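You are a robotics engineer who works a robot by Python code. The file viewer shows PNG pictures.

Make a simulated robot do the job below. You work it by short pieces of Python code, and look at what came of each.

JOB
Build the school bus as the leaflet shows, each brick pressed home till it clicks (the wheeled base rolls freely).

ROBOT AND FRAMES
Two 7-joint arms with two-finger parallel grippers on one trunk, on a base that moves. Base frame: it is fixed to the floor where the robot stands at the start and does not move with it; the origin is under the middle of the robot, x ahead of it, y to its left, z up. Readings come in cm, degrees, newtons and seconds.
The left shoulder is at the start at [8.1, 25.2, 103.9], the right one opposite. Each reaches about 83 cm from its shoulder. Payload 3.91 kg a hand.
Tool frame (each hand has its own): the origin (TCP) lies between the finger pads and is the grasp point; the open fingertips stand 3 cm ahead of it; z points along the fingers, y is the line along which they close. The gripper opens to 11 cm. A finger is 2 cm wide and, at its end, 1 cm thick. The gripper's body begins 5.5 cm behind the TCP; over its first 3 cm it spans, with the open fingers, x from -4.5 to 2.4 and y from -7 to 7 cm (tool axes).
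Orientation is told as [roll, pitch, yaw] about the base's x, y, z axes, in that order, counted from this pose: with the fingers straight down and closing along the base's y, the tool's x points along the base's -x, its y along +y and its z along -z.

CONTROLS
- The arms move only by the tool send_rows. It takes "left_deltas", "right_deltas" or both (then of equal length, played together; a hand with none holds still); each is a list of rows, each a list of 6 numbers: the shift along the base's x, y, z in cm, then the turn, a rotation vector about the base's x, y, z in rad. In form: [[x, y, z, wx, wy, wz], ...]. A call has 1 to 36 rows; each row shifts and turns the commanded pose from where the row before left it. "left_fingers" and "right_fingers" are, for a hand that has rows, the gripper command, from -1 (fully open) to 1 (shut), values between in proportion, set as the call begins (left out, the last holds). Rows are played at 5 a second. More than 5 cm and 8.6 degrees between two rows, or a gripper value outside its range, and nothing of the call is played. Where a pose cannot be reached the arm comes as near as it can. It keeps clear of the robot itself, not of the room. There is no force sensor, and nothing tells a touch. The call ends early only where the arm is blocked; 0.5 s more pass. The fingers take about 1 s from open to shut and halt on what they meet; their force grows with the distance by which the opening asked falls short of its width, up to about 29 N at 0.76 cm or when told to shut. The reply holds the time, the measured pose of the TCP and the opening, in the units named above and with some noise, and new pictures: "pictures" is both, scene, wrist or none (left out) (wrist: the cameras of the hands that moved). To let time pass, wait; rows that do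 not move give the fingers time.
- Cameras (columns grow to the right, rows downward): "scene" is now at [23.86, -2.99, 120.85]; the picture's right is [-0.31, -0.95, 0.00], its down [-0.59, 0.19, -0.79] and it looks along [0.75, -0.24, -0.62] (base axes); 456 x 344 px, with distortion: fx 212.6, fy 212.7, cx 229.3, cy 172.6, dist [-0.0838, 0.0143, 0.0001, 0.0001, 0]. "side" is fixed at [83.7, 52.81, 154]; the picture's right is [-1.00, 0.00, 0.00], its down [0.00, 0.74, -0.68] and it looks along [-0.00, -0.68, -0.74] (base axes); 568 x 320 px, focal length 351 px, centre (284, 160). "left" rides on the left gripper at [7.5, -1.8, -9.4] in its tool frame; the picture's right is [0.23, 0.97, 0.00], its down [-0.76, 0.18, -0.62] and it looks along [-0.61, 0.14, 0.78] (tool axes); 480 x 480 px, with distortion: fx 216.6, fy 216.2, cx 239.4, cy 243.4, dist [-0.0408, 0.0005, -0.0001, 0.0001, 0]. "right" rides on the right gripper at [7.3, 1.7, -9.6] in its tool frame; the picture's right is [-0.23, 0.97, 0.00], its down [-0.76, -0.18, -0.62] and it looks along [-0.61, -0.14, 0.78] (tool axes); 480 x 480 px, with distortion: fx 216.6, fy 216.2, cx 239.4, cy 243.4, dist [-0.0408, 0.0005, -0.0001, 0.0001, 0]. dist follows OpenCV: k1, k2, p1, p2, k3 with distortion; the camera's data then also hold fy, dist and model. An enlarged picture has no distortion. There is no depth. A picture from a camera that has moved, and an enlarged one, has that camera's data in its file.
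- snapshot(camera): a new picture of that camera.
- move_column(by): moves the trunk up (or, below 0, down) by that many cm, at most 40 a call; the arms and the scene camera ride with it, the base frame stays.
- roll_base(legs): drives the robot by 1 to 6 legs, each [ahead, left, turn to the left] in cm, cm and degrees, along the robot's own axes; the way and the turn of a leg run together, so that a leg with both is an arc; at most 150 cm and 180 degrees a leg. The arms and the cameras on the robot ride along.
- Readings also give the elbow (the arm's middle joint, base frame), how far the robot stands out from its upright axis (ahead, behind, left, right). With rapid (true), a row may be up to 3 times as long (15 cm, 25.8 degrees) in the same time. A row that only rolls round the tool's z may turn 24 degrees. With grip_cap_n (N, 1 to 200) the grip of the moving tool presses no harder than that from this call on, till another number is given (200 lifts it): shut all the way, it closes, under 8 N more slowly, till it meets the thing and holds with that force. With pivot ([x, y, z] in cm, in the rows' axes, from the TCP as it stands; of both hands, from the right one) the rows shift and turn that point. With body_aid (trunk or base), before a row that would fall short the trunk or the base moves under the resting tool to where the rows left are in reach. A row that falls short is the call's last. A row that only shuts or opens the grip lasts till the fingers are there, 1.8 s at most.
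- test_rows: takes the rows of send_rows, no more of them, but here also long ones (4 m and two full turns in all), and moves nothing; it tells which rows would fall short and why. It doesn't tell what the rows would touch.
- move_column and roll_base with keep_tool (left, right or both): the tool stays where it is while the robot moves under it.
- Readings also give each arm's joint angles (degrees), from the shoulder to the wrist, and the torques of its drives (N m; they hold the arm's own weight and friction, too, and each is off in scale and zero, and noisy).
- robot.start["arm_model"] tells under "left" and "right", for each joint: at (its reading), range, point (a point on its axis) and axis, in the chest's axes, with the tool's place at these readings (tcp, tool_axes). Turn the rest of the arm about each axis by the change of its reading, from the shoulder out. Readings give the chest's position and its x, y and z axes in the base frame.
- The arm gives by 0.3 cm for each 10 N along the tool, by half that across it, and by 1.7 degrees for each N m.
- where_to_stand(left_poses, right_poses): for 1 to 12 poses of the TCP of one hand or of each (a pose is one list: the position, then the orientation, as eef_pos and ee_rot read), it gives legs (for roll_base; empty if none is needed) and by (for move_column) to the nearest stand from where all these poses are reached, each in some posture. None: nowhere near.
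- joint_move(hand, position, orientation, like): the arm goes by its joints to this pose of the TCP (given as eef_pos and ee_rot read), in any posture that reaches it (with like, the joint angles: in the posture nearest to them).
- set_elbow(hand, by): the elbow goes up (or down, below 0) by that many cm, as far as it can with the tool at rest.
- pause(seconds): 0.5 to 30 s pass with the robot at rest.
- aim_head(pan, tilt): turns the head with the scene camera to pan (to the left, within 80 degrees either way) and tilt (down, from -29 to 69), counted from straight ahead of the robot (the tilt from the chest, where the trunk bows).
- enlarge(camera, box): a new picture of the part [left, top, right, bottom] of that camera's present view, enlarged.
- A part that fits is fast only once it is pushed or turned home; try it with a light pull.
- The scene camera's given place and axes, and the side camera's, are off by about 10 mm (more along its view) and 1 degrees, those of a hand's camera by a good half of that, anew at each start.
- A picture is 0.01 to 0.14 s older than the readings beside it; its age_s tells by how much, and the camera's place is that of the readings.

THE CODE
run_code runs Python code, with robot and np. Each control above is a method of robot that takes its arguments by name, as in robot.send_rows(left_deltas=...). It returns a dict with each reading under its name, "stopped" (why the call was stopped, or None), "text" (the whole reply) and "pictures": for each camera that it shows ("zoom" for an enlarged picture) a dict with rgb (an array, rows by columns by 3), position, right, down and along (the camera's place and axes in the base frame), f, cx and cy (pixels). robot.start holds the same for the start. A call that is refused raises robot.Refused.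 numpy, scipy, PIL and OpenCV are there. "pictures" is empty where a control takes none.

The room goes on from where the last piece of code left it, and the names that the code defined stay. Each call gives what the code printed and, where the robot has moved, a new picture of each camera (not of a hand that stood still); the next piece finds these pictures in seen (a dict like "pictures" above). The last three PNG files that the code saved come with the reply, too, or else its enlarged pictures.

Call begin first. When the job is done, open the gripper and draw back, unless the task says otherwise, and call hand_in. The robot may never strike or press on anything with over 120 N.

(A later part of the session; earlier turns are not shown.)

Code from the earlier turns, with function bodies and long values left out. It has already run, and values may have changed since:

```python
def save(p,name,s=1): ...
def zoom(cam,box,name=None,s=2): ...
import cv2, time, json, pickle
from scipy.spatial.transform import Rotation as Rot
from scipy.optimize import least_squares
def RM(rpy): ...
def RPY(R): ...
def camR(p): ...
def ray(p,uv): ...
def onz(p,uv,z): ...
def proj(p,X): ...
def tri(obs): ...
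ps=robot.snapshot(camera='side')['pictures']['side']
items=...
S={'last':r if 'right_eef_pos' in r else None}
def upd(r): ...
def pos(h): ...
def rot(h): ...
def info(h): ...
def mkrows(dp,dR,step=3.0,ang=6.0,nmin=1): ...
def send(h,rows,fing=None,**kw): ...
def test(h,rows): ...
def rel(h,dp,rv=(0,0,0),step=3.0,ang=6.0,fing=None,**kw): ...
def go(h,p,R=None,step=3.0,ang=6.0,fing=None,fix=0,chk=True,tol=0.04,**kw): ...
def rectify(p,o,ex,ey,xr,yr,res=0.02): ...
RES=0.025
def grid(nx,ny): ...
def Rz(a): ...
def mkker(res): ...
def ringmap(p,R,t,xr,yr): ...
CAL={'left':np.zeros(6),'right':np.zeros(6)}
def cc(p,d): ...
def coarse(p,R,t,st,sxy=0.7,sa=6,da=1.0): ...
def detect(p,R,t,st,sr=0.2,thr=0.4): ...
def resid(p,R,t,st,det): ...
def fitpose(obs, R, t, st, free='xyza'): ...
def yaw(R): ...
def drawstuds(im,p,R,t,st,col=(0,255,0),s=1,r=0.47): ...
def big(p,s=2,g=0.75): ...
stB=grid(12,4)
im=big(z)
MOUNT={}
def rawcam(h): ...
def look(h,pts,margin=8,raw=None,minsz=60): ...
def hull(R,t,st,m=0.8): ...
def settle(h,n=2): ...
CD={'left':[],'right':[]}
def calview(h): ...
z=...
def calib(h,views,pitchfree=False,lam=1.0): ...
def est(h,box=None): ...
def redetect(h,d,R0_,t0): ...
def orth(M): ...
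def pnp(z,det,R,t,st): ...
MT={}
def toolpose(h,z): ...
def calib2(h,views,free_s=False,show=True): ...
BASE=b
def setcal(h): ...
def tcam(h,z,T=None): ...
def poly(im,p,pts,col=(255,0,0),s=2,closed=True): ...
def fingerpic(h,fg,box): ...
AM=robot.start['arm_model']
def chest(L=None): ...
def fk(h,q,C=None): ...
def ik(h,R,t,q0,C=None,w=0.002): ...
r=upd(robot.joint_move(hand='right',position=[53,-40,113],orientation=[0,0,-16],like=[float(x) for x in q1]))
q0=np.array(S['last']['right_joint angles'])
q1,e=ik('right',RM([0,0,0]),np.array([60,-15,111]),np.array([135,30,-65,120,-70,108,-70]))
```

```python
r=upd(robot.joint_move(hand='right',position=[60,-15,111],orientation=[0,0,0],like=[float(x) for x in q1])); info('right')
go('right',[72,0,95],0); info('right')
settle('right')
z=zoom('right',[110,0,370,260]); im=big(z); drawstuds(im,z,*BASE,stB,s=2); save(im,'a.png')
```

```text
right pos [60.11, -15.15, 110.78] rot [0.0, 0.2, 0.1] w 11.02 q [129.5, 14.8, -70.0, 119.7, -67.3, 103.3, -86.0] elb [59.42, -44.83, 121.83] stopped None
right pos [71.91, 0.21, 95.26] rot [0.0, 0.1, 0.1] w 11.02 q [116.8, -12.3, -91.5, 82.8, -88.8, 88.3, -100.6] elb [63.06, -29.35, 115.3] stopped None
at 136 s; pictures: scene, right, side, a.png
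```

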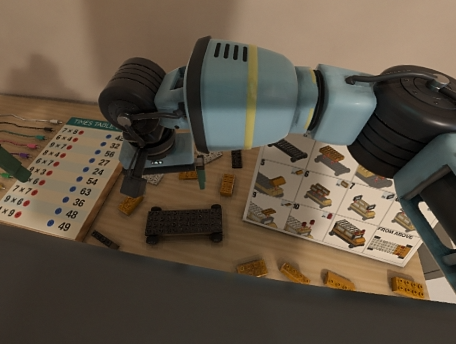

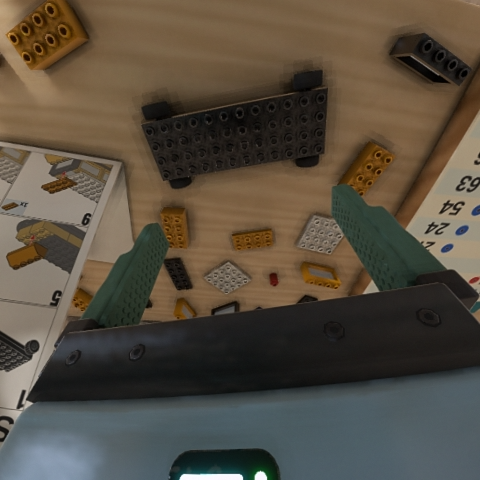

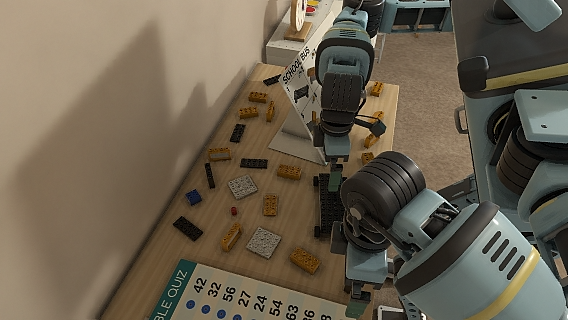

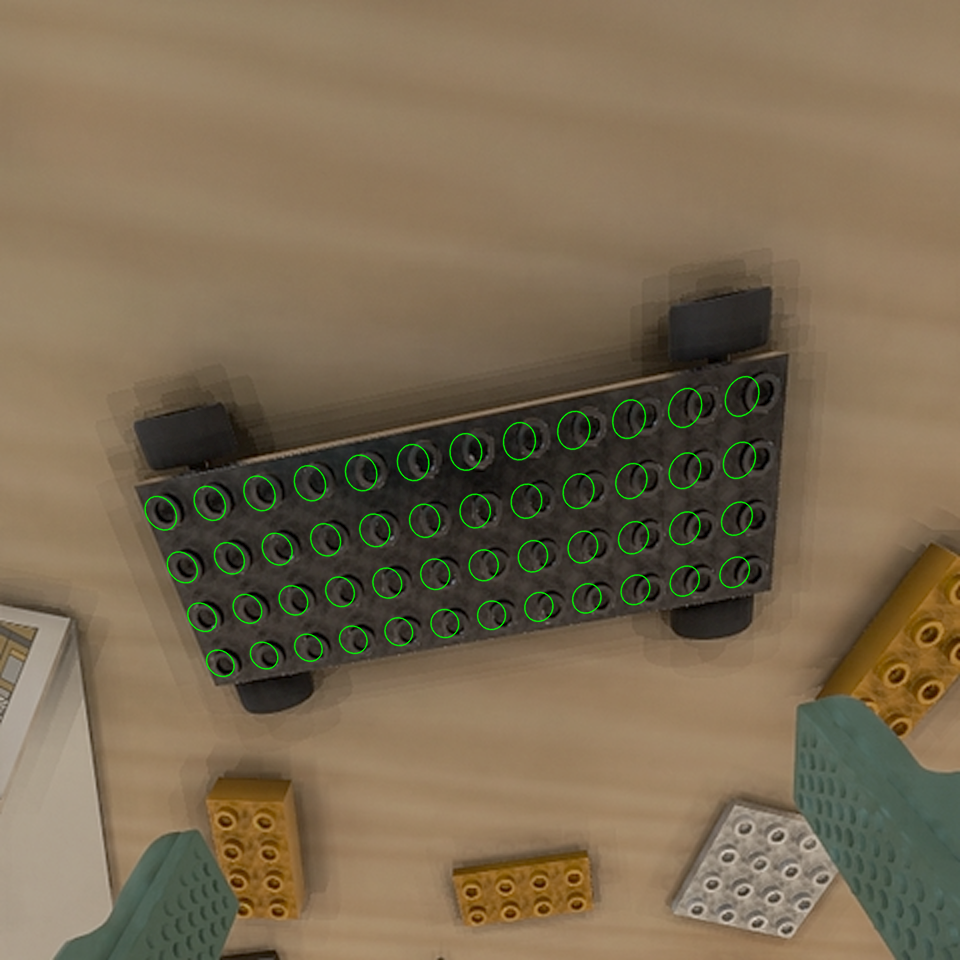

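```python
c=onz(z,np.array([(165,510),(760,390),(223,663),(752,571)])/2,80.1); print(c)
R,t,sc=coarse(z,Rz(86.7),c.mean(0),stB,sxy=0.5,sa=3)
for it in range(3):
    det=detect(z,R,t,stB,sr=0.35); R,t,e=fitpose([(z,det)],R,t,stB,'xyzrpa')
print(len(det),yaw(R),t,R[:,2],e)
Rcb,tcb=pnp(z,det,R,t,stB); Rc=BASE[0]@Rcb.T; tc=BASE[1]-Rc@tcb; Rg=orth(camR(z))
CAL['right']=np.r_[Rg.T@(tc-z['position']),Rot.from_matrix(Rg.T@Rc).as_rotvec()]; print(CAL['right'])
CD['right']=[]; calview('right')
for P,rpy in [([72,0,89],[0,0,0]),([72,2,91],[0,0,40]),([70,0,91],[0,0,-45]),([70,-2,92],[0,0,-90]),([70,5,92],[0,0,-90]),([70,-2,92],[0,0,-130]),([72,0,91],[0,0,-20]),([70,0,91],[0,-18,0]),([74,0,95],[0,15,0]),([72,3,91],[18,0,0]),([72,-1,91],[-18,0,0]),([73,-6,93],[0,0,0]),([74,6,93],[0,0,0]),([78,0,98],[0,0,0]),([67,0,92],[0,0,0]),([70,-3,92],[0,0,60]),([74,0,102],[0,0,10])]:
    try: go('right',P,rpy); calview('right')
    except RuntimeError as e: print(P,rpy,str(e)[:100])
m,b=calib2('right',CD['right'],show=False)
save(np.zeros((4,4,3),np.uint8),'a.png')
```

```text
[[66.931 -8.307 80.1  ]
 [67.935  9.223 80.1  ]
 [71.688 -8.653 80.1  ]
 [72.756  9.003 80.1  ]]
48 86.60877419237077 [69.894  0.345 80.272] [-0.004  0.     1.   ] 0.007415421399688763
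[-0.361 -0.246  0.671  0.004  0.    -0.002]
48 86.7 [69.949 -0.033 79.565] [ 0.003 -0.     1.   ] 0.005 | [71.89, 0.17, 95.31] [0.2, -0.2, 0.1] [116.8, -12.2, -91.5, 83.1, -88.9, 88.2, -100.5]
48 86.69 [69.996 -0.011 79.472] [0.006 0.    1.   ] 0.009 | [71.95, -0.24, 88.79] [-0.3, 0.0, 0.0] [111.3, -12.5, -97.3, 81.7, -93.6, 83.4, -101.0]
48 86.64 [70.091 -0.059 79.439] [0.    0.007 1.   ] 0.006 | [72.15, 2.11, 91.24] [-0.3, -0.1, 39.8] [113.6, -16.2, -94.5, 78.3, -91.9, 85.9, -140.8]
48 86.71 [69.94  -0.124 79.508] [ 0.001 -0.005  1.   ] 0.005 | [69.93, -0.02, 90.83] [0.4, -0.1, -44.7] [112.4, -11.3, -94.0, 87.5, -93.9, 86.3, -52.0]
48 86.7 [69.837  0.085 79.545] [-0.003 -0.008  1.   ] 0.007 | [69.92, -1.98, 92.11] [0.2, 0.2, -90.3] [112.7, -7.8, -92.1, 91.1, -93.7, 88.1, -6.6]
[70, 5, 92] [0, 0, -90] right hand would fall short: row 3 (row 3: the arm would meet the robot's body; short by 2.2 cm and 
48 86.76 [69.711  0.27  79.486] [-0.003 -0.007  1.   ] 0.007 | [70.2, -1.94, 92.0] [-0.3, 0.2, -130.0] [111.7, -8.0, -91.5, 90.3, -94.4, 88.9, 32.7]
48 86.72 [69.958 -0.002 79.465] [ 0.004 -0.004  1.   ] 0.005 | [71.84, -0.15, 90.92] [0.0, -0.3, -19.9] [112.8, -12.1, -93.9, 83.1, -93.2, 86.4, -80.4]
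48 86.58 [70.088 -0.041 79.592] [ 0.009 -0.002  1.   ] 0.005 | [70.02, 0.02, 91.11] [0.3, -17.7, 0.1] [117.7, -10.9, -99.5, 99.2, -108.0, 81.6, -82.9]
[74, 0, 95] [0, 15, 0] right hand would fall short: row 6 (row 6: the arm would meet the robot's body; short by 0.6 cm and 
48 86.77 [69.946  0.031 79.581] [ 0.001 -0.002  1.   ] 0.006 | [72.07, 3.11, 91.03] [17.6, -0.1, -0.2] [107.7, -7.8, -91.6, 86.4, -94.6, 71.7, -101.6]
[72, -1, 91] [-18, 0, 0] right hand would fall short: row 5, 6 (row 5: the arm would meet the robot's body; short by 0.3 cm a
47 86.62 [69.955 -0.005 79.532] [0.004 0.004 1.   ] 0.005 | [72.84, -5.97, 92.87] [0.2, -0.1, 0.1] [115.3, -2.8, -94.4, 90.0, -90.5, 85.5, -103.0]
[74, 6, 93] [0, 0, 0] right hand would fall short: row 4, 5 (row 4: the arm would meet the robot's body; short by 2.0 cm a
[78, 0, 98] [0, 0, 0] right hand would fall short: row 4 (row 4: the arm would meet the robot's body; short by 0.9 cm and 
48 86.67 [70.089  0.011 79.353] [0.01 0.   1.  ] 0.005 | [66.98, -0.08, 92.1] [0.2, -0.1, 0.1] [114.4, -10.4, -95.0, 93.8, -91.8, 85.2, -91.4]
48 86.72 [70.05   0.107 79.47 ] [0.002 0.008 1.   ] 0.004 | [70.06, -2.91, 92.08] [0.0, 0.1, 59.8] [114.6, -6.5, -95.3, 91.9, -91.3, 84.9, -157.0]
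48 86.71 [70.116 -0.034 79.464] [0.002 0.004 1.   ] 0.007 | [74.03, -0.06, 101.86] [-0.2, 0.0, 10.0] [123.3, -13.4, -87.2, 76.5, -83.1, 92.8, -115.5]
nom [ 7.347  1.791 -9.637] mount [ 7.399  1.485 -9.212] +- [0.023 0.036 0.153] rot [-0.101  0.099 -0.046] +- [0.042 0.152 0.181] base [69.919  0.059 79.789 86.7  ] [0.021 0.021 0.153 0.232] scale 0.0 1.0
rms [0.038 0.041 0.041 0.124 0.164 0.038]
at 167 s; pictures: scene, right, side
```

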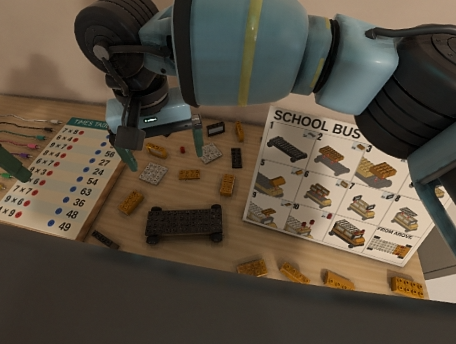

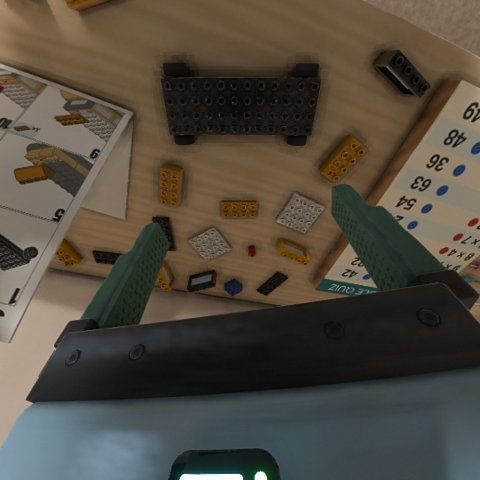

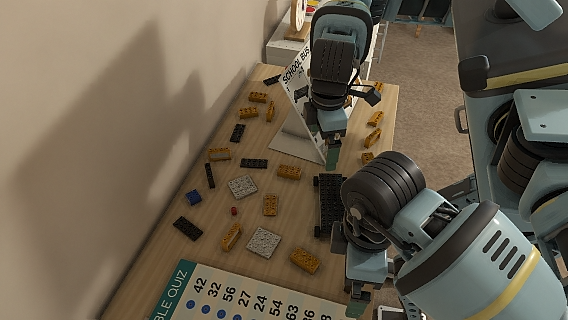

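```python
MT['right']=m; setcal('right')
def inv(T): return T[0].T,-T[0].T@T[1]
def mul(A,B): return A[0]@B[0],A[0]@B[1]+A[1]
def tool(h): return rot(h),pos(h)
def shot(h,ptsT,margin=6,minsz=70):
    """zoom onto points given in tool frame; returns picture with tool-frame camera"""
    raw=dict(MOUNT[h]); q=tcam(h,raw); uv=proj(q,ptsT)
    lo=np.clip(uv.min(0)-margin,0,480); hi=np.clip(uv.max(0)+margin,0,[480,300])
    c=(lo+hi)/2; s=max(*(hi-lo),minsz)/2; s=min(s,240); c=np.clip(c,s,480-s)
    z=robot.enlarge(camera=h,box=[int(c[0]-s),int(c[1]-s),int(c[0]+s),int(c[1]+s)])['pictures']['zoom']
    q=tcam(h,z); z['tcp']=pos(h); z['Rt']=rot(h); q['T']=toolpose(h,z); return q
def refine(q,T,st,sxy=0.4,sa=2,free='xyzrpa',thr=0.45,da=1.0):
    R,t=T
    if sxy: R,t,sc=coarse(q,R,t,st,sxy=sxy,sa=sa,da=da)
    for sr in (0.25,0.15,0.08):
        det=detect(q,R,t,st,sr=sr,thr=thr)
        if len(det)<2: return (R,t),det,9
        R,t,e=fitpose([(q,det)],R,t,st,free)
    return (R,t),det,e
def basept(h,st=stB):
    T=mul(inv(tool(h)),BASE); q=shot(h,hull(*T,st)); T,det,e=refine(q,T,st); return T,det,e,q
go('right',[70,0,86],-3.3,fing=1); settle('right',5)
for dz in (0,-2,-0.6,-.15,-.15,-.15,-.15,-.15,-.15,-.15):
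    send('right',[[0,0,dz,0,0,0],[0]*6]); T,det,e,q=basept('right')
    ti=inv(T); tip=ti[0]@[0,0,3]+ti[1]
    print(dz,len(det),round(e,3),'tip in base',tip,S['last']['right_eef_pos'],S['last']['right_joint torques'])
im=big(q); drawstuds(im,q,*T,stB,s=2); save(im,'a.png')
rel('right',[0,0,4])
```

```text
0 44 0.008 tip in base [-0.005 -0.082  3.2  ] [70.06, 0.05, 85.92] [13.87, -1.24, 8.31, 0.03, -0.06, -0.03, 0.08]
-2 42 0.01 tip in base [-0.007 -0.023  1.197] [70.04, 0.07, 83.95] [13.84, -1.16, 8.38, 0.4, -0.02, -0.08, 0.1]
-0.6 41 0.01 tip in base [-0.009 -0.014  0.655] [69.99, 0.16, 83.39] [13.81, -1.27, 8.66, 0.05, -0.06, -0.07, 0.1]
-0.15 41 0.011 tip in base [-0.008 -0.006  0.542] [69.84, 0.07, 83.26] [13.82, -2.18, 8.34, 0.12, -0.07, -0.05, 0.1]
-0.15 41 0.007 tip in base [-0.004 -0.102  0.401] [70.06, 0.04, 83.07] [13.03, -2.04, 8.35, 0.01, 0.05, -0.1, 0.03]
-0.15 39 0.005 tip in base [0.004 0.017 0.189] [69.87, 0.14, 83.11] [13.55, -2.2, 8.28, -0.05, -0.05, -0.1, 0.03]
-0.15 41 0.006 tip in base [0.008 0.015 0.074] [69.9, 0.11, 82.92] [13.18, -2.37, 8.21, -0.45, -0.09, -0.16, 0.05]
-0.15 41 0.008 tip in base [-0.004 -0.085 -0.071] [70.07, 0.16, 82.62] [13.43, -2.15, 8.3, -0.08, 0.03, 0.01, 0.03]
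-0.15 41 0.011 tip in base [-0.004 -0.07  -0.166] [69.83, 0.06, 82.56] [13.47, -1.99, 8.02, 0.18, -0.06, -0.04, 0.03]
-0.15 41 0.012 tip in base [-0.003 -0.068 -0.174] [69.83, 0.09, 82.56] [12.44, -1.98, 7.02, -0.06, -0.04, -0.01, 0.09]
at 176 s; pictures: scene, right, side, a.png
```

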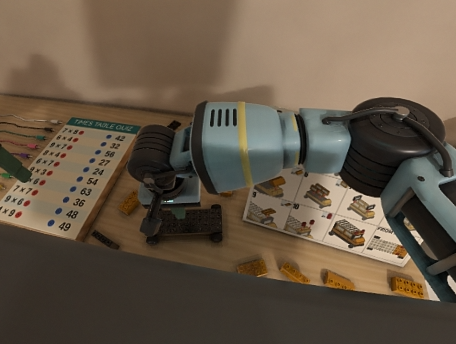

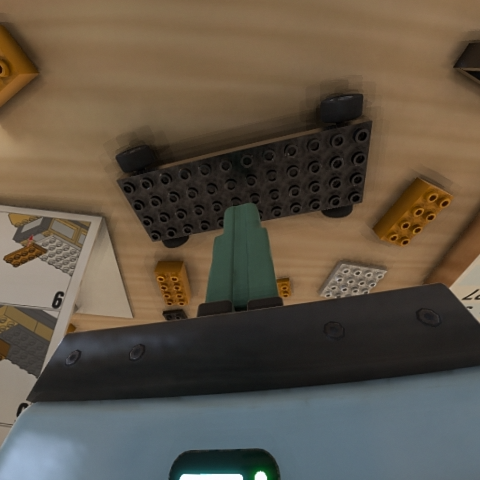

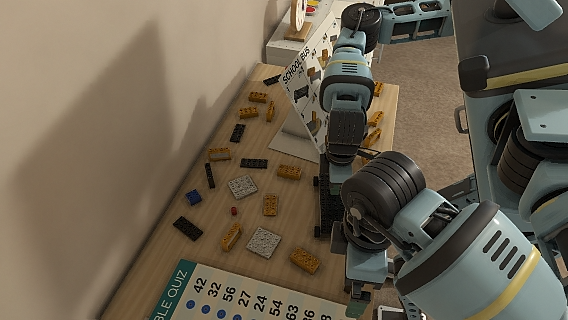

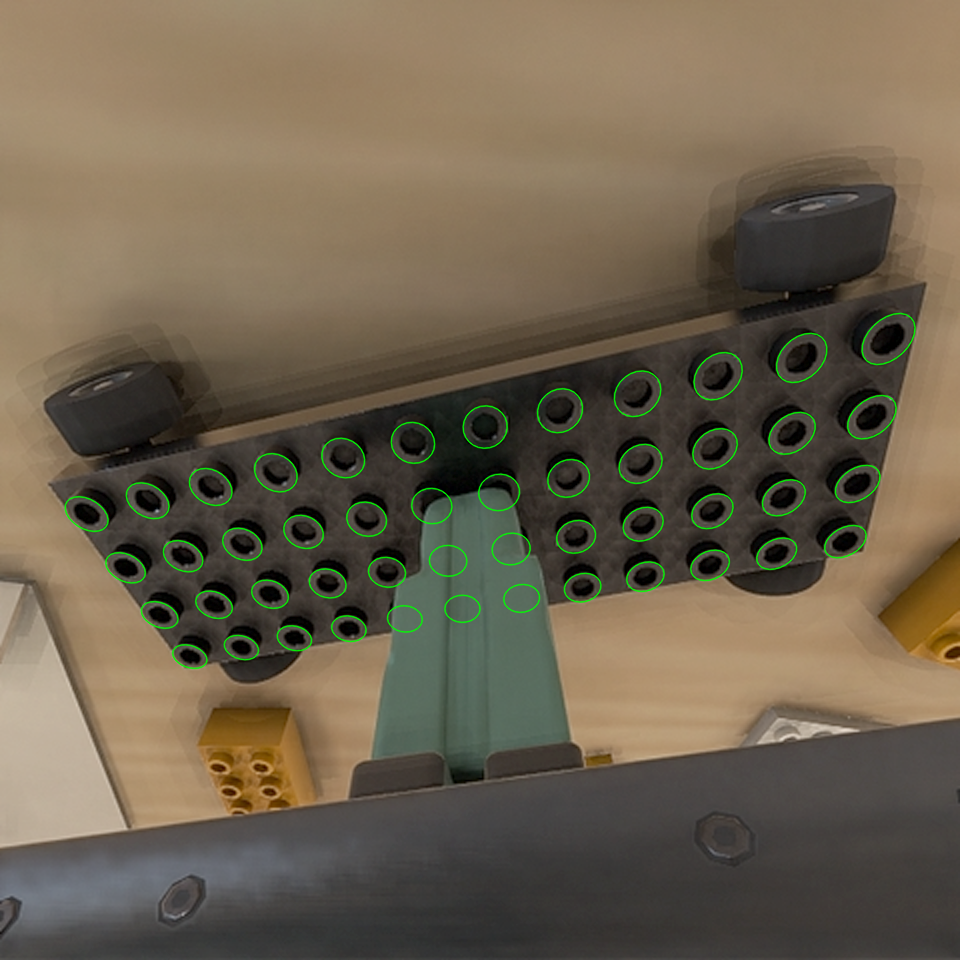

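```python
MT['right']=(m[0],m[1]+[0,0,-0.17]); setcal('right'); BASE=[Rz(86.7),np.array([69.93,0.0,79.59])]
ZT=76.6
P={}  # name: dict(n=(nx,ny),H,xy,yaw)
for k,(uv,hh) in items.items():
    x=onz(ps,uv,ZT+hh+0.6)
    n={'Y':(4,2),'K':(5,2),'W':(4,1),'G':(4,4),'R':(1,1),'s':(4,1),'b':(2,2)}[k[0]]; H={'Y':1.92,'K':.64,'W':3.84,'G':.64,'R':1.92,'s':1.92,'b':1.92}[k[0]]
    if k.startswith('KW'): n=(4,1); H=3.84
    if k=='YP': H=.64
    P[k]=dict(n=n,H=H,t=np.array([x[0]-0.7,x[1],ZT+H+0.34]),yaw=None)
P['R2']=dict(n=(1,1),H=1.92,t=np.array([81.5,-64.4,ZT+2.26]),yaw=None)
def wcam(q):
    R,t=q['T']; o=dict(q); o['position']=t+R@q['position']
    for k in ('right','down','along'): o[k]=R@q[k]
    return o
def find(h,k,sxy=None,free='xyza',img=None):
    p=P[k]; st=grid(*p['n']); Ti=inv(tool(h))
    known=p['yaw'] is not None
    if sxy is None: sxy=0.6 if known else 2.0
    rad=np.abs(st).max()+0.8+sxy
    pts=p['t']+np.array([[a,b,0] for a in (-rad,rad) for b in (-rad,rad)])
    q=wcam(shot(h,pts@Ti[0].T+Ti[1],margin=2))
    R=Rz(p['yaw'] if known else 0)
    if len(st)==1:
        R,t,sc=coarse(q,R,p['t'],st,sxy=sxy,sa=0); det=detect(q,R,t,st,sr=0.2,thr=0.3)
        if det: t=onz(q,det[0][1],p['t'][2])
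        e=0
    else:
        if known: R,t,sc=coarse(q,R,p['t'],st,sxy=sxy,sa=4)
        else:
            ext=rad+1.2
            s,_=ringmap(q,R,p['t'],(-ext-1,ext+1),(-ext-1,ext+1)); s=cv2.GaussianBlur(np.maximum(s,0)**2,(0,0),3)[::2,::2]; r2=RES*2; n=int(sxy/r2); best=(-1,)
            for a in np.arange(-90,90,2.):
                acc=np.zeros((2*n+1,2*n+1))
                for x,y,_ in st@Rz(a).T:
                    i=int(round((y+ext+1)/r2)); j=int(round((x+ext+1)/r2)); acc+=s[i-n:i+n+1,j-n:j+n+1]
                kk=np.unravel_index(acc.argmax(),acc.shape)
                if acc[kk]>best[0]: best=(acc[kk],a,(kk[1]-n)*r2,(kk[0]-n)*r2)
            R=Rz(best[1]); t=p['t']+[best[2],best[3],0]
        (R,t),det,e=refine(q,(R,t),st,sxy=0,free=free)
    print(k,len(det),'/',len(st),t,round(yaw(R),1),'e',round(e,3))
    if img is not None:
        im=big(q,0.75); drawstuds(im,q,R,t,st,s=0.75); img.append(im)
    return R,t,det,q
def mosaic(ims,name='a.png',w=4):
    ims=list(ims)
    while len(ims)%min(w,len(ims)): ims.append(np.zeros_like(ims[0]))
    w=min(w,len(ims))
    save(np.vstack([np.hstack(ims[i:i+w]) for i in range(0,len(ims),w)]),name)
go('right',[80,-3,96],0,fing=-1); settle('right',4)
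ims=[]
for k in ('Y1','Y2','YP','G1','G2','W1','R1','blue'):
    R,t,det,q=find('right',k,img=ims); P[k]['t'][:2]=t[:2]; P[k]['yaw']=yaw(R)
mosaic(ims)
```

```text
Y1 8 / 8 [77.883 15.35  78.753] -36.0 e 0.002
Y2 8 / 8 [ 80.832 -12.085  78.725] -15.9 e 0.002
YP 8 / 8 [86.173 -0.988 77.456] 86.7 e 0.001
G1 10 / 16 [87.77  10.175 77.443] -28.0 e 0.002
G2 16 / 16 [94.1   -7.406 77.394] -62.5 e 0.001
W1 2 / 4 [95.55   9.387 80.646] 60.1 e 0.0
R1 1 / 1 [95.641  1.125 78.86 ] 0.0 e 0
blue 4 / 4 [107.116  -3.51   78.68 ] -55.5 e 0.001
at 178 s; pictures: scene, right, side, a.png
```

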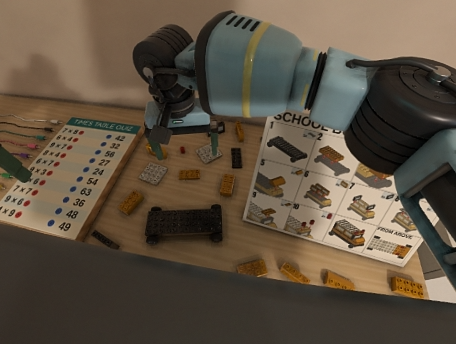

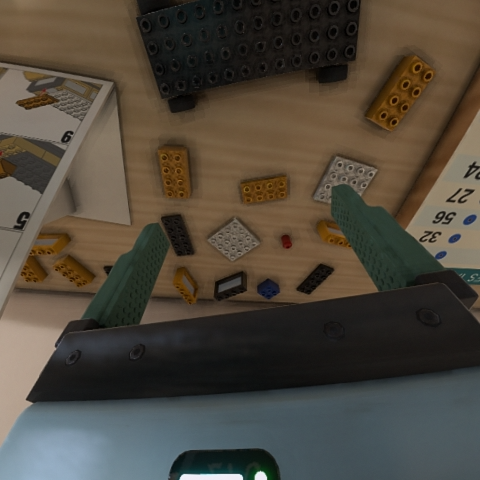

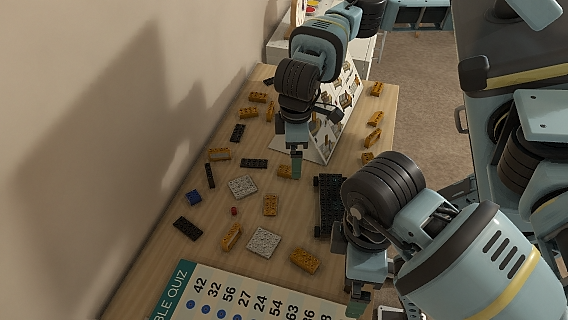

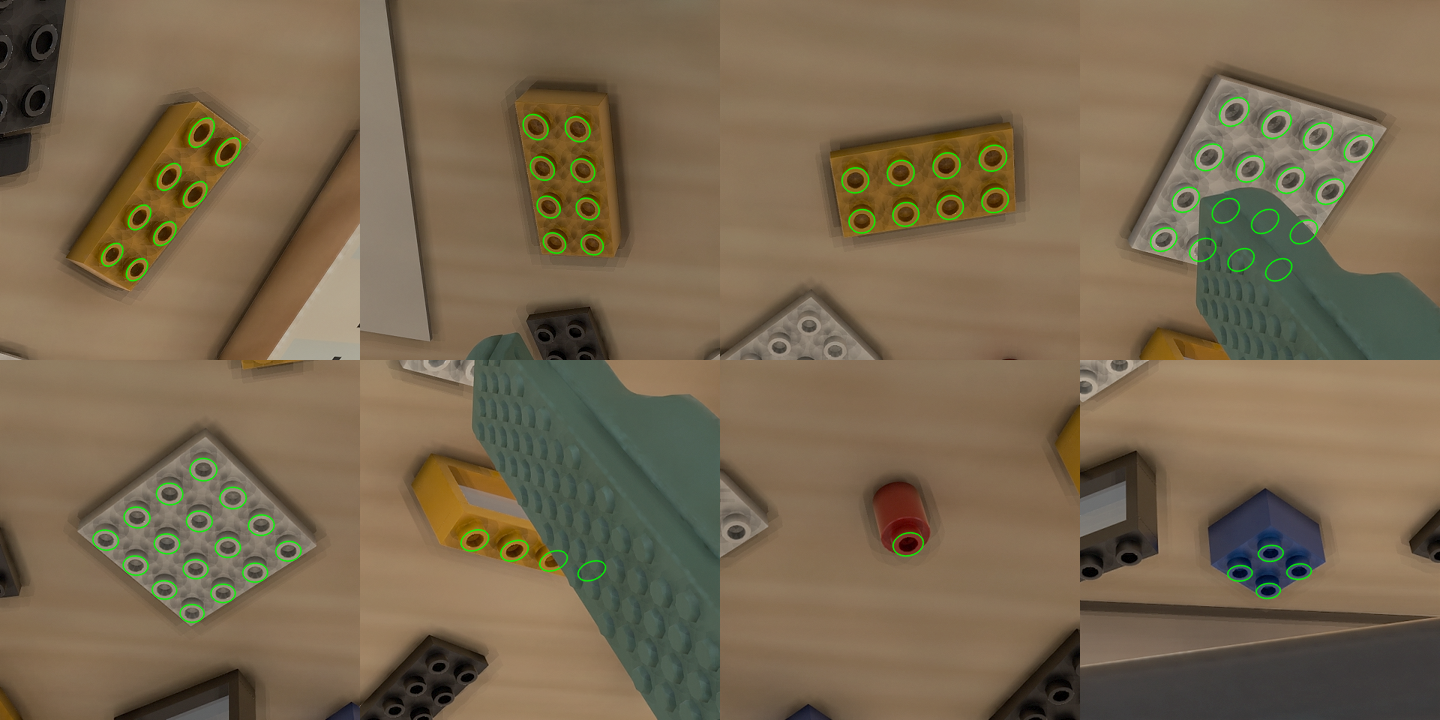

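```python
def drawbox(im,q,R,t,n,H,sh,col=(255,0,0),s=2,gap=0.01):
    a,b=n[0]*.8-gap,n[1]*.8-gap
    for zz in (-sh,-sh-H): poly(im,q,t+np.array([[a,b,zz],[a,-b,zz],[-a,-b,zz],[-a,b,zz]])@R.T,col,s)
go('right',[80,-8,88],-16); settle('right')
R,t,det,q=find('right','Y2',sxy=0.3)
im=big(q,2); drawbox(im,q,R,t,(4,2),1.92,0.34); drawbox(im,q,R,t,(4,2),1.92,0.45,(0,0,255)); save(im,'a.png')
R,t,det,q=find('right','YP',sxy=0.3); R,t,det,q=find('right','G2',sxy=0.3);R,t,det,q=find('right','K2')
P['K2']['t'][:2]=t[:2]; P['K2']['yaw']=yaw(R)
```

```text
Y2 8 / 8 [ 80.857 -12.163  78.654] -15.9 e 0.001
YP 7 / 8 [86.205 -1.066 77.402] 86.7 e 0.002
G2 16 / 16 [94.096 -7.469 77.41 ] -62.5 e 0.002
K2 9 / 10 [ 91.256 -16.246  77.342] -4.8 e 0.007
at 180 s; pictures: scene, right, side, a.png
```

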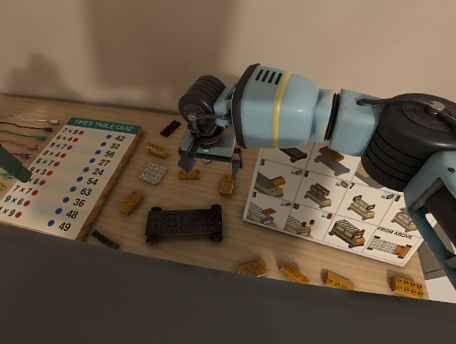

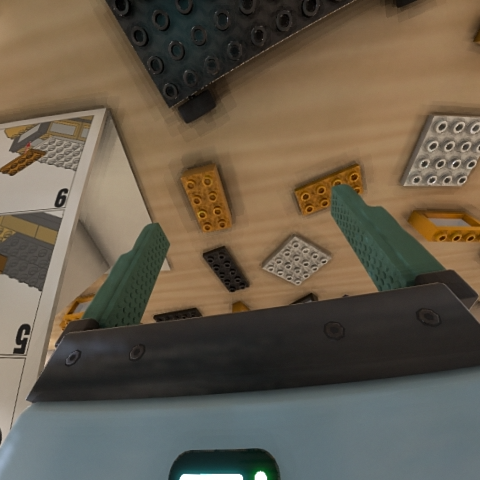

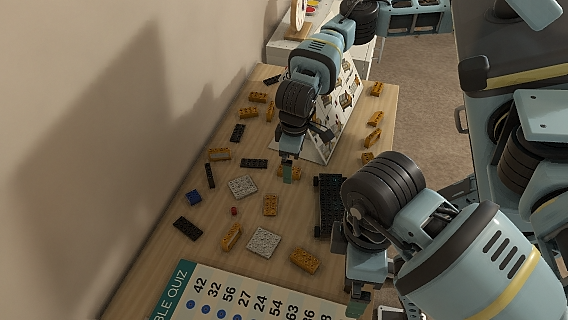

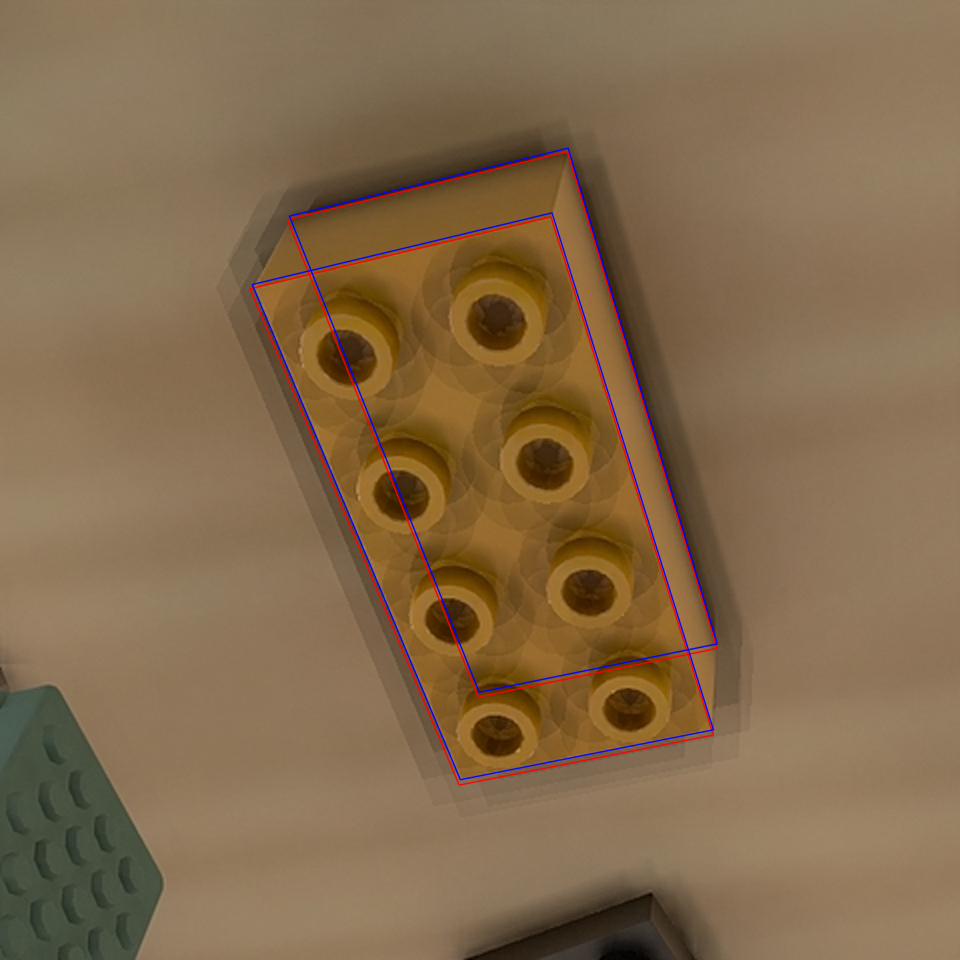

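```python
pR1=cc(seen['right'],CAL['right'])
go('right',[78.5,-6,83],-16,fing=1); settle('right',4)
for dz in (-2.6,-.5,-.15,-.15,-.15,-.15,-.15):
    send('right',[[0,0,dz,0,0,0],[0]*6])
    st=grid(4,2); T=mul(inv(tool('right')),(Rz(-15.9),np.array([80.85,-12.15,78.68]))); q=shot('right',hull(*T,st)); T,det,e=refine(q,T,st,free='xyza')
    T2=mul(inv(tool('right')),BASE)
    print(dz,len(det),'stud top above tip',3-T[1][2],S['last']['right_eef_pos'],S['last']['right_joint torques'][:3])
rel('right',[0,0,10])
```

```text
-2.6 7 stud top above tip 1.0767475197531213 [78.53, -5.97, 80.49] [15.51, -2.58, 7.43]
-0.5 7 stud top above tip 1.6505393958989885 [78.5, -5.85, 79.94] [16.64, -1.89, 7.75]
-0.15 7 stud top above tip 1.7654356608467752 [78.51, -5.93, 79.87] [15.49, -2.86, 7.41]
-0.15 7 stud top above tip 1.9155227984137195 [78.54, -5.97, 79.69] [15.74, -2.98, 7.48]
-0.15 7 stud top above tip 2.0362042205510233 [78.56, -5.92, 79.58] [15.78, -2.49, 7.39]
-0.15 7 stud top above tip 2.2482707644979456 [78.64, -5.96, 79.32] [15.5, -2.58, 7.35]
-0.15 7 stud top above tip 2.351978159453073 [78.64, -5.87, 79.37] [15.56, -3.01, 7.54]
at 188 s; pictures: scene, right, side, 380_zoom.png, 382_zoom.png, 384_zoom.png
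```

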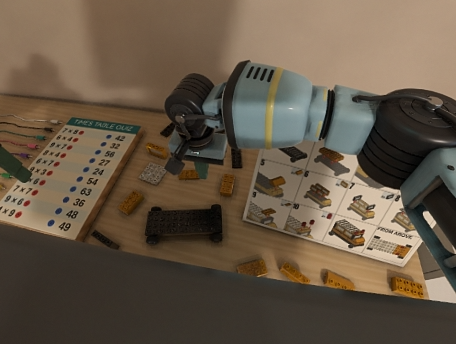

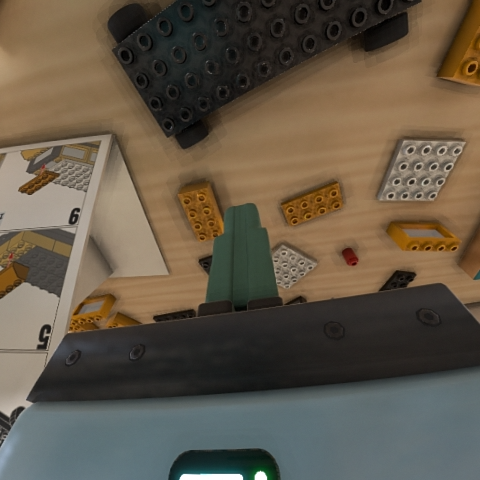

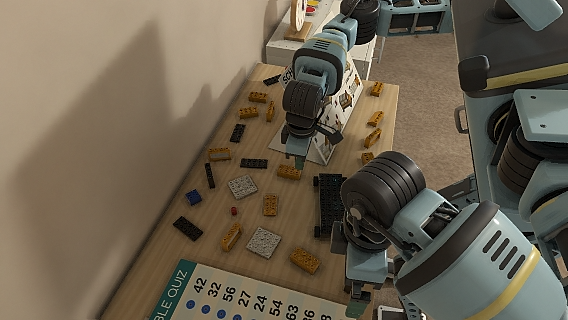

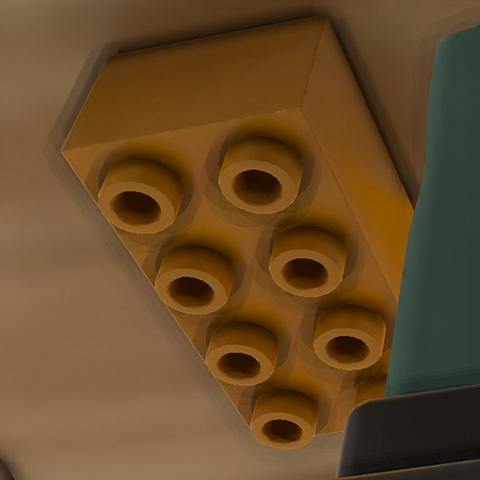

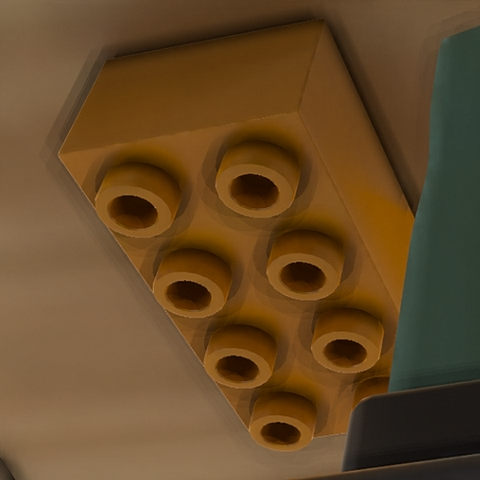

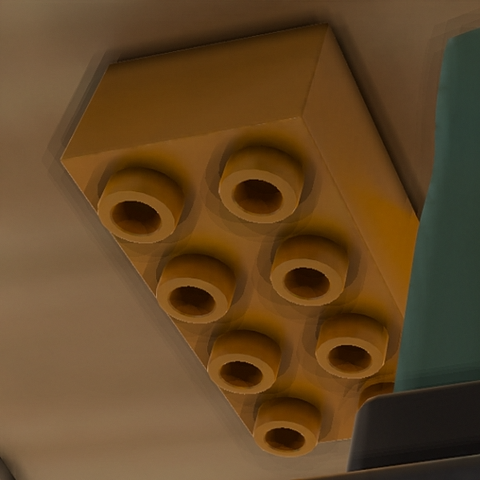

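```python
R,t=T
for uv in [(62.5,160.5),(302.5,117.5),(110,64),(328.5,24)]:
    v=R.T@ray(q,uv)[0]; o=R.T@(q['position']-t)
    s=(-3.19-o[0])/v[0]; print(o+s*v)
SH=0.45; ZT=78.68-1.92-SH; print(ZT)
for k in P: P[k]['t'][2]=ZT+P[k]['H']+SH
def quiet(): save(np.zeros((4,4,3),np.uint8),'a.png')
quiet()
```

```text
[-3.19  -1.509 -0.368]
[-3.19   1.611 -0.362]
[-3.19  -1.54  -2.282]
[-3.19   1.598 -2.234]
76.31
at 188 s; pictures: none, as the robot has not moved
```

```python
SH=0.36; ZT=76.40
for k in P: P[k]['t'][2]=ZT+P[k]['H']+SH
# bus frame: origin at base stud tops centre, +x to the rear (world +y), +y toward the robot
def slot(i0,i1,j0,j1,ztop):  # columns i (0 rear), rows j (0 near robot); returns pose of stud-top centre, long axis x
    t=np.array([(5.5-(i0+i1)/2)*1.6,(1.5-(j0+j1)/2)*1.6,ztop])
    return (Rz(0) if i1-i0>=j1-j0 else Rz(90)),t
BUILT=[dict(name='base',T=(np.eye(3),np.zeros(3)),n=(12,4),H=1.3)]
def pbox(T,n,H,top=0.0):
    return (T[0],T[1]+T[0]@[0,0,(top-SH-H)/2],np.array([n[0]*.8,n[1]*.8,(H+SH+top)/2]))
def handboxes(h):
    w=S['last'][h+'_grip_width']; I=np.eye(3); o=[]
    for s in (1,-1):
        o.append((I,np.array([0,s*(w/2+.45),1.5]),np.array([1.05,.6,1.55])))
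        o.append((I,np.array([0,s*(w/2+.7),-2.5]),np.array([1.15,.9,3.0])))
    o.append((I,np.array([-1,0,-7]),np.array([3.4,7,1.6])))
    return o
def hits(o,X,box):
    R,c,e=box; a=R.T@(o-c); d=(X-o)@R; d=np.where(np.abs(d)<1e-9,1e-9,d)
    t1=(-e-a)/d; t2=(e-a)/d; tn=np.minimum(t1,t2).max(1); tf=np.maximum(t1,t2).min(1)
    return (tn<tf)&(tn<0.998)&(tf>0)
def visible(o,T,st,boxes,r=0.55):
    ok=np.ones(len(st),bool)
    for d in ([0,0,.05],[r,0,.05],[-r,0,.05],[0,r,.05],[0,-r,.05]):
        X=T[1]+(st+d)@T[0].T
        for b in boxes: ok&=~hits(o,X,b)
    return ok
def busstuds():
    return np.vstack([b['T'][1]+grid(*b['n'])@b['T'][0].T for b in BUILT])
def detect3(q,T,st,sr,thr):
    out=[]
    for zz in np.unique(np.round(st[:,2],2)):
        ix=np.where(np.abs(st[:,2]-zz)<0.011)[0]
        out+=[(ix[k],uv,s) for k,uv,s in detect(q,T[0],T[1]+T[0]@[0,0,zz],st[ix]*[1,1,0],sr=sr,thr=thr)]
    return out
def refine3(q,T,st,free='xyzrpa',srs=(0.45,0.2,0.08),thr=0.45):
    R,t=T
    for n_,sr in enumerate(srs):
        det=detect3(q,(R,t),st,sr,thr)
        if len(det)<2: return (R,t),det,9
        R,t,e=fitpose([(q,det)],R,t,st,free if (n_ or len(srs)==1) else ''.join(c for c in free if c in 'xya'))
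    return (R,t),det,e
HELD={'left':None,'right':None}
def seebus(h,extra=(),near=None,free='xyzrpa',T=None):
    T=T or mul(inv(tool(h)),BASE); st=busstuds(); o=MT[h][1]
    boxes=handboxes(h)+[pbox(mul(T,b['T']),b['n'],b['H']) for b in BUILT]+list(extra)
    if HELD[h]: boxes.append(pbox(HELD[h]['T'],HELD[h]['n'],HELD[h]['H']))
    st=st[visible(o,T,st,boxes)]
    uv=proj(tcam(h,MOUNT[h]),T[1]+st@T[0].T); st=st[(uv.min(1)>12)&(uv.max(1)<468)]
    pts=np.vstack([T[1]+(st+d)@T[0].T for d in ([.9,.9,0],[-.9,-.9,0],[.9,-.9,0],[-.9,.9,0])])
    q=shot(h,pts); T,det,e=refine3(q,T,st,free)
    return T,st,det,e,q
def seepart(h,T,n,free='xyza',sxy=0.5,extra=()):
    st=grid(*n); q=shot(h,hull(*T,st,1.3)); st=st[visible(MT[h][1],T,st,handboxes(h)+list(extra),0.45)]
    R,t=T
    if sxy: R,t,_=coarse(q,R,t,st,sxy=sxy,sa=3)
    T,det,e=refine3(q,(R,t),st,free,srs=(0.25,0.15,0.08))
    return T,st,det,e,q
def fg(w): return float(np.clip(1-w/5.5,-1,1))
def tmove(h,D,step=1.5,pad=1,fing=None):
    Rt=rot(h); return send(h,mkrows(Rt@D[1],Rt@D[0]@Rt.T,step,5)+[[0]*6]*pad,fing)
FLIP=np.diag([-1.,1,-1])
def intool(a,dz,dx=0,dy=0):
    """wanted pose of a part in the tool: part yaw - tool yaw = a, stud tops dz above the fingertips"""
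    return FLIP@Rz(a),np.array([dx,dy,3-dz])
def hover(h,k,ty,w,up=3.0):
    p=P[k]; go(h,p['t']+[0,0,3+up],ty,fing=fg(w)); settle(h,2)
def approach(h,k,a,grip,up=0.0,dx=0,n=2,img=None,sxy=0.5):
    """servo so that the fingertips are `grip` below the body's top, less `up`"""
    p=P[k]; G=intool(a,grip+SH-up,dx)
    T=mul(inv(tool(h)),(Rz(p['yaw']),p['t']))
    for it in range(n+1):
        T,st,det,e,q=seepart(h,T,p['n'],sxy=sxy if it==0 else 0.2)
        if len(det)<min(3,len(st)) or e>0.03: raise RuntimeError(f'poor fit {len(det)} {e}')
        D=mul(T,inv(G)); rv=Rot.from_matrix(D[0]).as_rotvec()
        print(' ',k,len(det),'off',D[1],np.degrees(rv),round(e,3))
        if it==n or (np.abs(D[1]).max()<0.06 and np.abs(rv).max()<0.006): break
        tmove(h,D); T=mul(inv(D),T)
    W=mul(q['T'],T); p['t'][:2]=W[1][:2]; p['yaw']=yaw(W[0])
    if img is not None: im=big(q,1); drawstuds(im,q,*T,st); img.append(im)
    return T
go('right',[62,-25,104],-10,fing=-1); info('right')
go('left',[77,16,95],-36)
hover('left','Y1',-36,5.4); ims=[]
T=approach('left','Y1',0,1.3,up=3.5,img=ims); info('left'); mosaic(ims)
```

```text
right pos [61.93, -24.97, 104.05] rot [-0.3, -0.2, -9.9] w 11.01 q [128.9, 35.0, -86.6, 128.0, -75.3, 92.2, -92.3] elb [52.69, -54.25, 121.01] stopped None
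  Y1 8 off [-0.175  0.101  1.509] [-0.1   -0.1   -0.054] 0.001
  Y1 8 off [-0.105 -0.204 -0.007] [-0.     0.    -0.035] 0.002
  Y1 8 off [ 0.021  0.034 -0.008] [-0.    0.   -0.04] 0.001
left pos [77.94, 15.24, 83.18] rot [-0.1, 0.2, -36.1] w 5.37 q [87.1, 67.0, -81.6, 120.6, 71.6, -80.5, 34.0] elb [64.98, 42.39, 108.16] stopped None
at 195 s; pictures: scene, right, left, side, a.png
```

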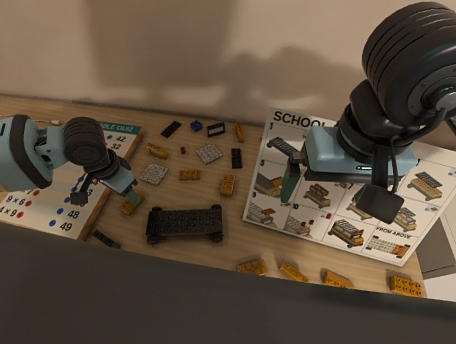

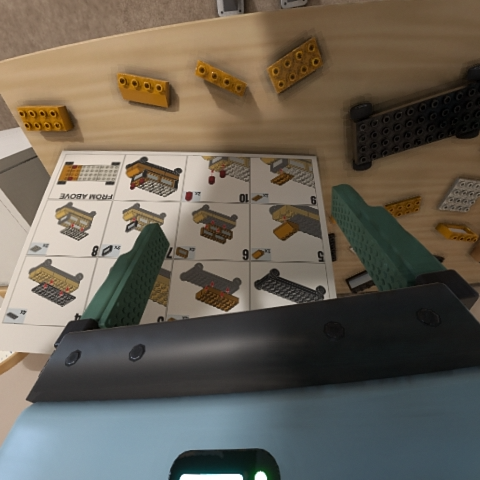

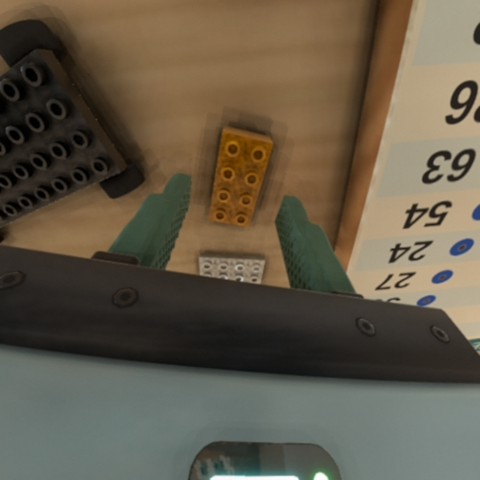

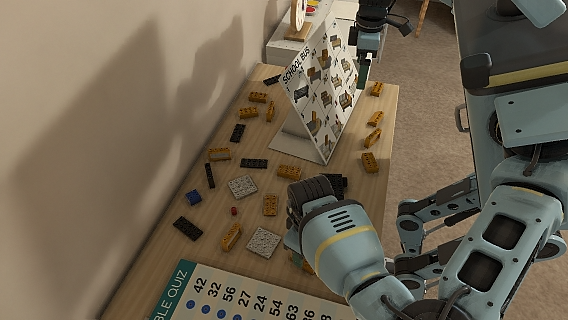

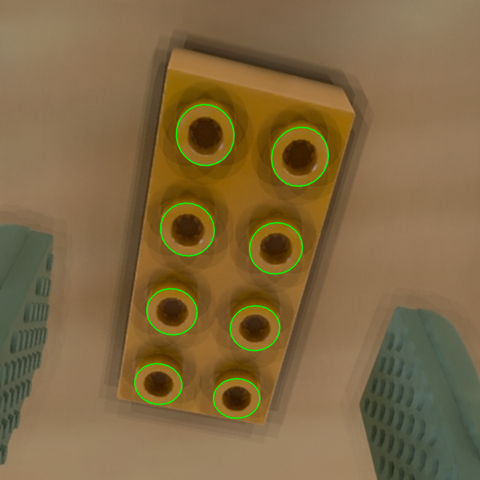

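```python
def grasp(h,k,a,grip,up,dx=0,img=None,lift=4,cap=None):
    p=P[k]
    send(h,mkrows([0,0,-(up-0.3)],np.zeros(3),1.2)+[[0]*6])
    T=approach(h,k,a,grip,0,dx,n=2,sxy=0.3)
    send(h,[[0]*6]*3,1,**({} if cap is None else {'grip_cap_n':cap})); 
    print('  width',S['last'][h+'_grip_width'])
    send(h,mkrows([0,0,lift],np.zeros(3),1.5)+[[0]*6])
    HELD[h]=dict(name=k,n=p['n'],H=p['H'],T=T); return inhand(h,img)
def inhand(h,img=None,free=None):
    o=HELD[h]
    T,st,det,e,q=seepart(h,o['T'],o['n'],free=free or ('xyzrpa' if min(o['n'])>1 else 'xyzpa' if abs(o['T'][0][0,0])>.7 else 'xyzra'),sxy=0.4)
    print('  held',len(det),T[1],'ang',Rot.from_matrix(FLIP@T[0]).as_euler('xyz',degrees=True),round(e,3),'w',S['last'][h+'_grip_width'])
    if len(det)>=3 and e<0.03: o['T']=T
    if img is not None: im=big(q,1); drawstuds(im,q,*T,st); img.append(im)
    return T
ims=[]; T=grasp('left','Y1',0,1.3,3.5,img=ims); mosaic(ims)
```

```text
Y1 8 off [0.037 0.08  0.242] [-0.1   -0.1   -0.053] 0.004
  Y1 8 off [-0.05   0.035  0.075] [ 0.     0.    -0.066] 0.003
  Y1 8 off [ 0.022 -0.021  0.072] [ 0.     0.    -0.032] 0.003
  width 3.06
  held 8 [ 0.04  -0.041  1.409] ang [-0.33  -0.216 -0.023] 0.008 w 3.06
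at 199 s; pictures: scene, left, side, a.png
```

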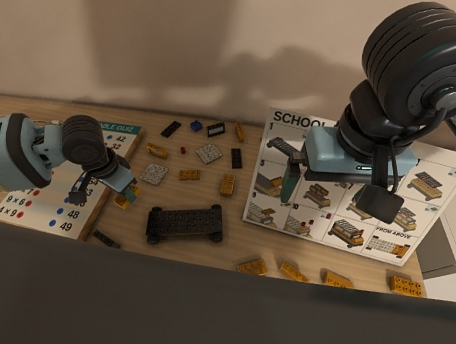

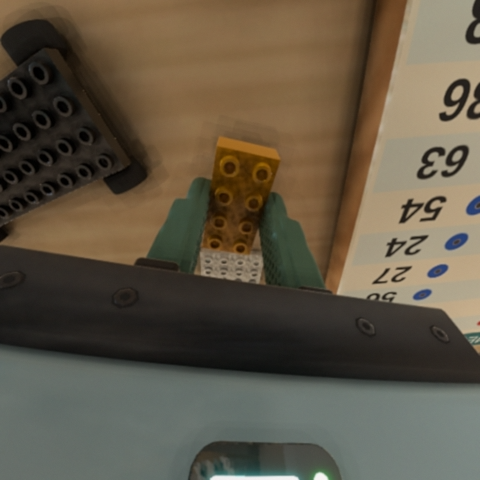

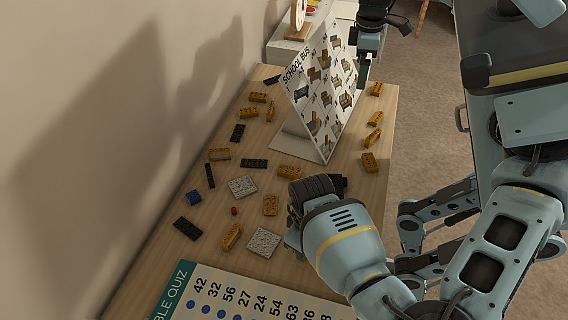

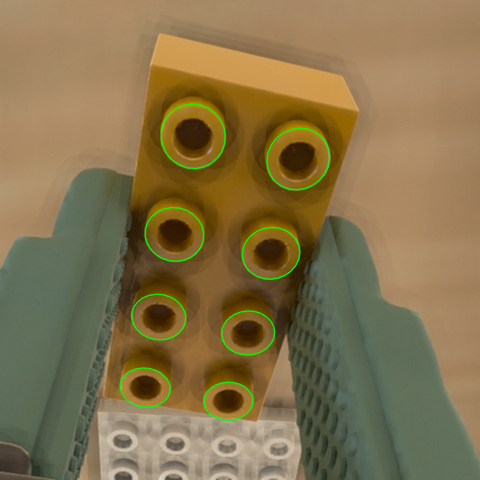

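```python
def symgoal(Tg,Rwant,n):
    opts=[0,180] if n[0]!=n[1] else [0,90,180,270]
    a=min(opts,key=lambda a:Rot.from_matrix((Tg[0]@Rz(a)).T@Rwant).magnitude())
    return Tg[0]@Rz(a),Tg[1]
def lifted(Tg,up): return Tg[0],Tg[1]+[0,0,up]
def carry(h,Tg,ty,up=3.0,zsafe=None):
    o=HELD[h]; Rw=BASE[0].T@RM([0,0,ty])@o['T'][0]; o['G']=G=symgoal(Tg,Rw,o['n'])
    Tt=mul(mul(BASE,lifted(G,up)),inv(o['T'])); ty2=yaw(Tt[0]@FLIP)
    z=max(zsafe or 0,Tt[1][2]+2)
    if pos(h)[2]<z-0.5: go(h,np.r_[pos(h)[:2],z])
    go(h,np.r_[Tt[1][:2],max(z,Tt[1][2])],ty2); go(h,Tt[1],ty2,step=1.5); settle(h,1)
def err(h,Tb,G=None):
    o=HELD[h]; E=mul(inv(G or o['G']),mul(inv(Tb),o['T']))
    Rg=(G or o['G'])[0]
    return Rg@E[1],np.degrees(Rg@Rot.from_matrix(E[0]).as_rotvec())
def setbase(q,Tb):
    global BASE
    W=mul(q['T'],Tb); BASE=[Rz(yaw(W[0])),np.r_[W[1][:2],BASE[1][2]]]
def align(h,up,n=4,tol=0.035,img=None,tilt=True,Tb=None):
    o=HELD[h]
    for it in range(n+1):
        Tb,st,det,e,q=seebus(h,T=Tb)
        if len(det)<6 or e>0.04: raise RuntimeError(f'poor bus fit {len(det)}/{len(st)} {e}')
        dp,da=err(h,Tb); print(f'  bus {len(det)}/{len(st)} e{e:.3f} part-slot',dp,da)
        if it==0: setbase(q,Tb)
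        if it==n or (np.abs(dp[:2]).max()<tol and abs(dp[2]-up)<0.1 and abs(da[2])<0.3 and (not tilt or np.abs(da[:2]).max()<0.7)): break
        G=lifted(o['G'],up)
        if not tilt or np.abs(da[:2]).max()<0.7: G=(Rot.from_rotvec(np.radians([da[0],da[1],0])).as_matrix()@G[0],G[1])
        D=mul(mul(Tb,G),inv(o['T'])); tmove(h,D,step=1.0); Tb=mul(inv(D),Tb)
    if img is not None:
        im=big(q,1); drawstuds(im,q,*Tb,st); img.append(im)
    return Tb
carry('left',slot(0,3,2,3,1.92),-93,up=2.5,zsafe=88)
ims=[]; inhand('left'); Tb=align('left',2.0,n=1); Tb=align('left',0.7,img=ims,Tb=Tb); mosaic(ims); info('left')
```

```text
held 8 [ 0.031 -0.039  1.426] ang [-0.178 -0.35  -0.068] 0.009 w 3.06
Traceback (most recent call last):
  File "code40", line 35, in <module>
    ims=[]; inhand('left'); Tb=align('left',2.0,n=1); Tb=align('left',0.7,img=ims,Tb=Tb); mosaic(ims); info('left')
                               ~~~~~^^^^^^^^^^^^^^^^
  File "code40", line 24, in align
    if len(det)<6 or e>0.04: raise RuntimeError(f'poor bus fit {len(det)}/{len(st)} {e}')
                             ^^^^^^^^^^^^^^^^^^^^^^^^^^^^^^^^^^^^^^^^^^^^^^^^^^^^^^^^^^^^
RuntimeError: poor bus fit 3/3 0.00037458313515743483
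at 204 s; pictures: scene, left, side, 417_zoom.png, 418_zoom.png
```

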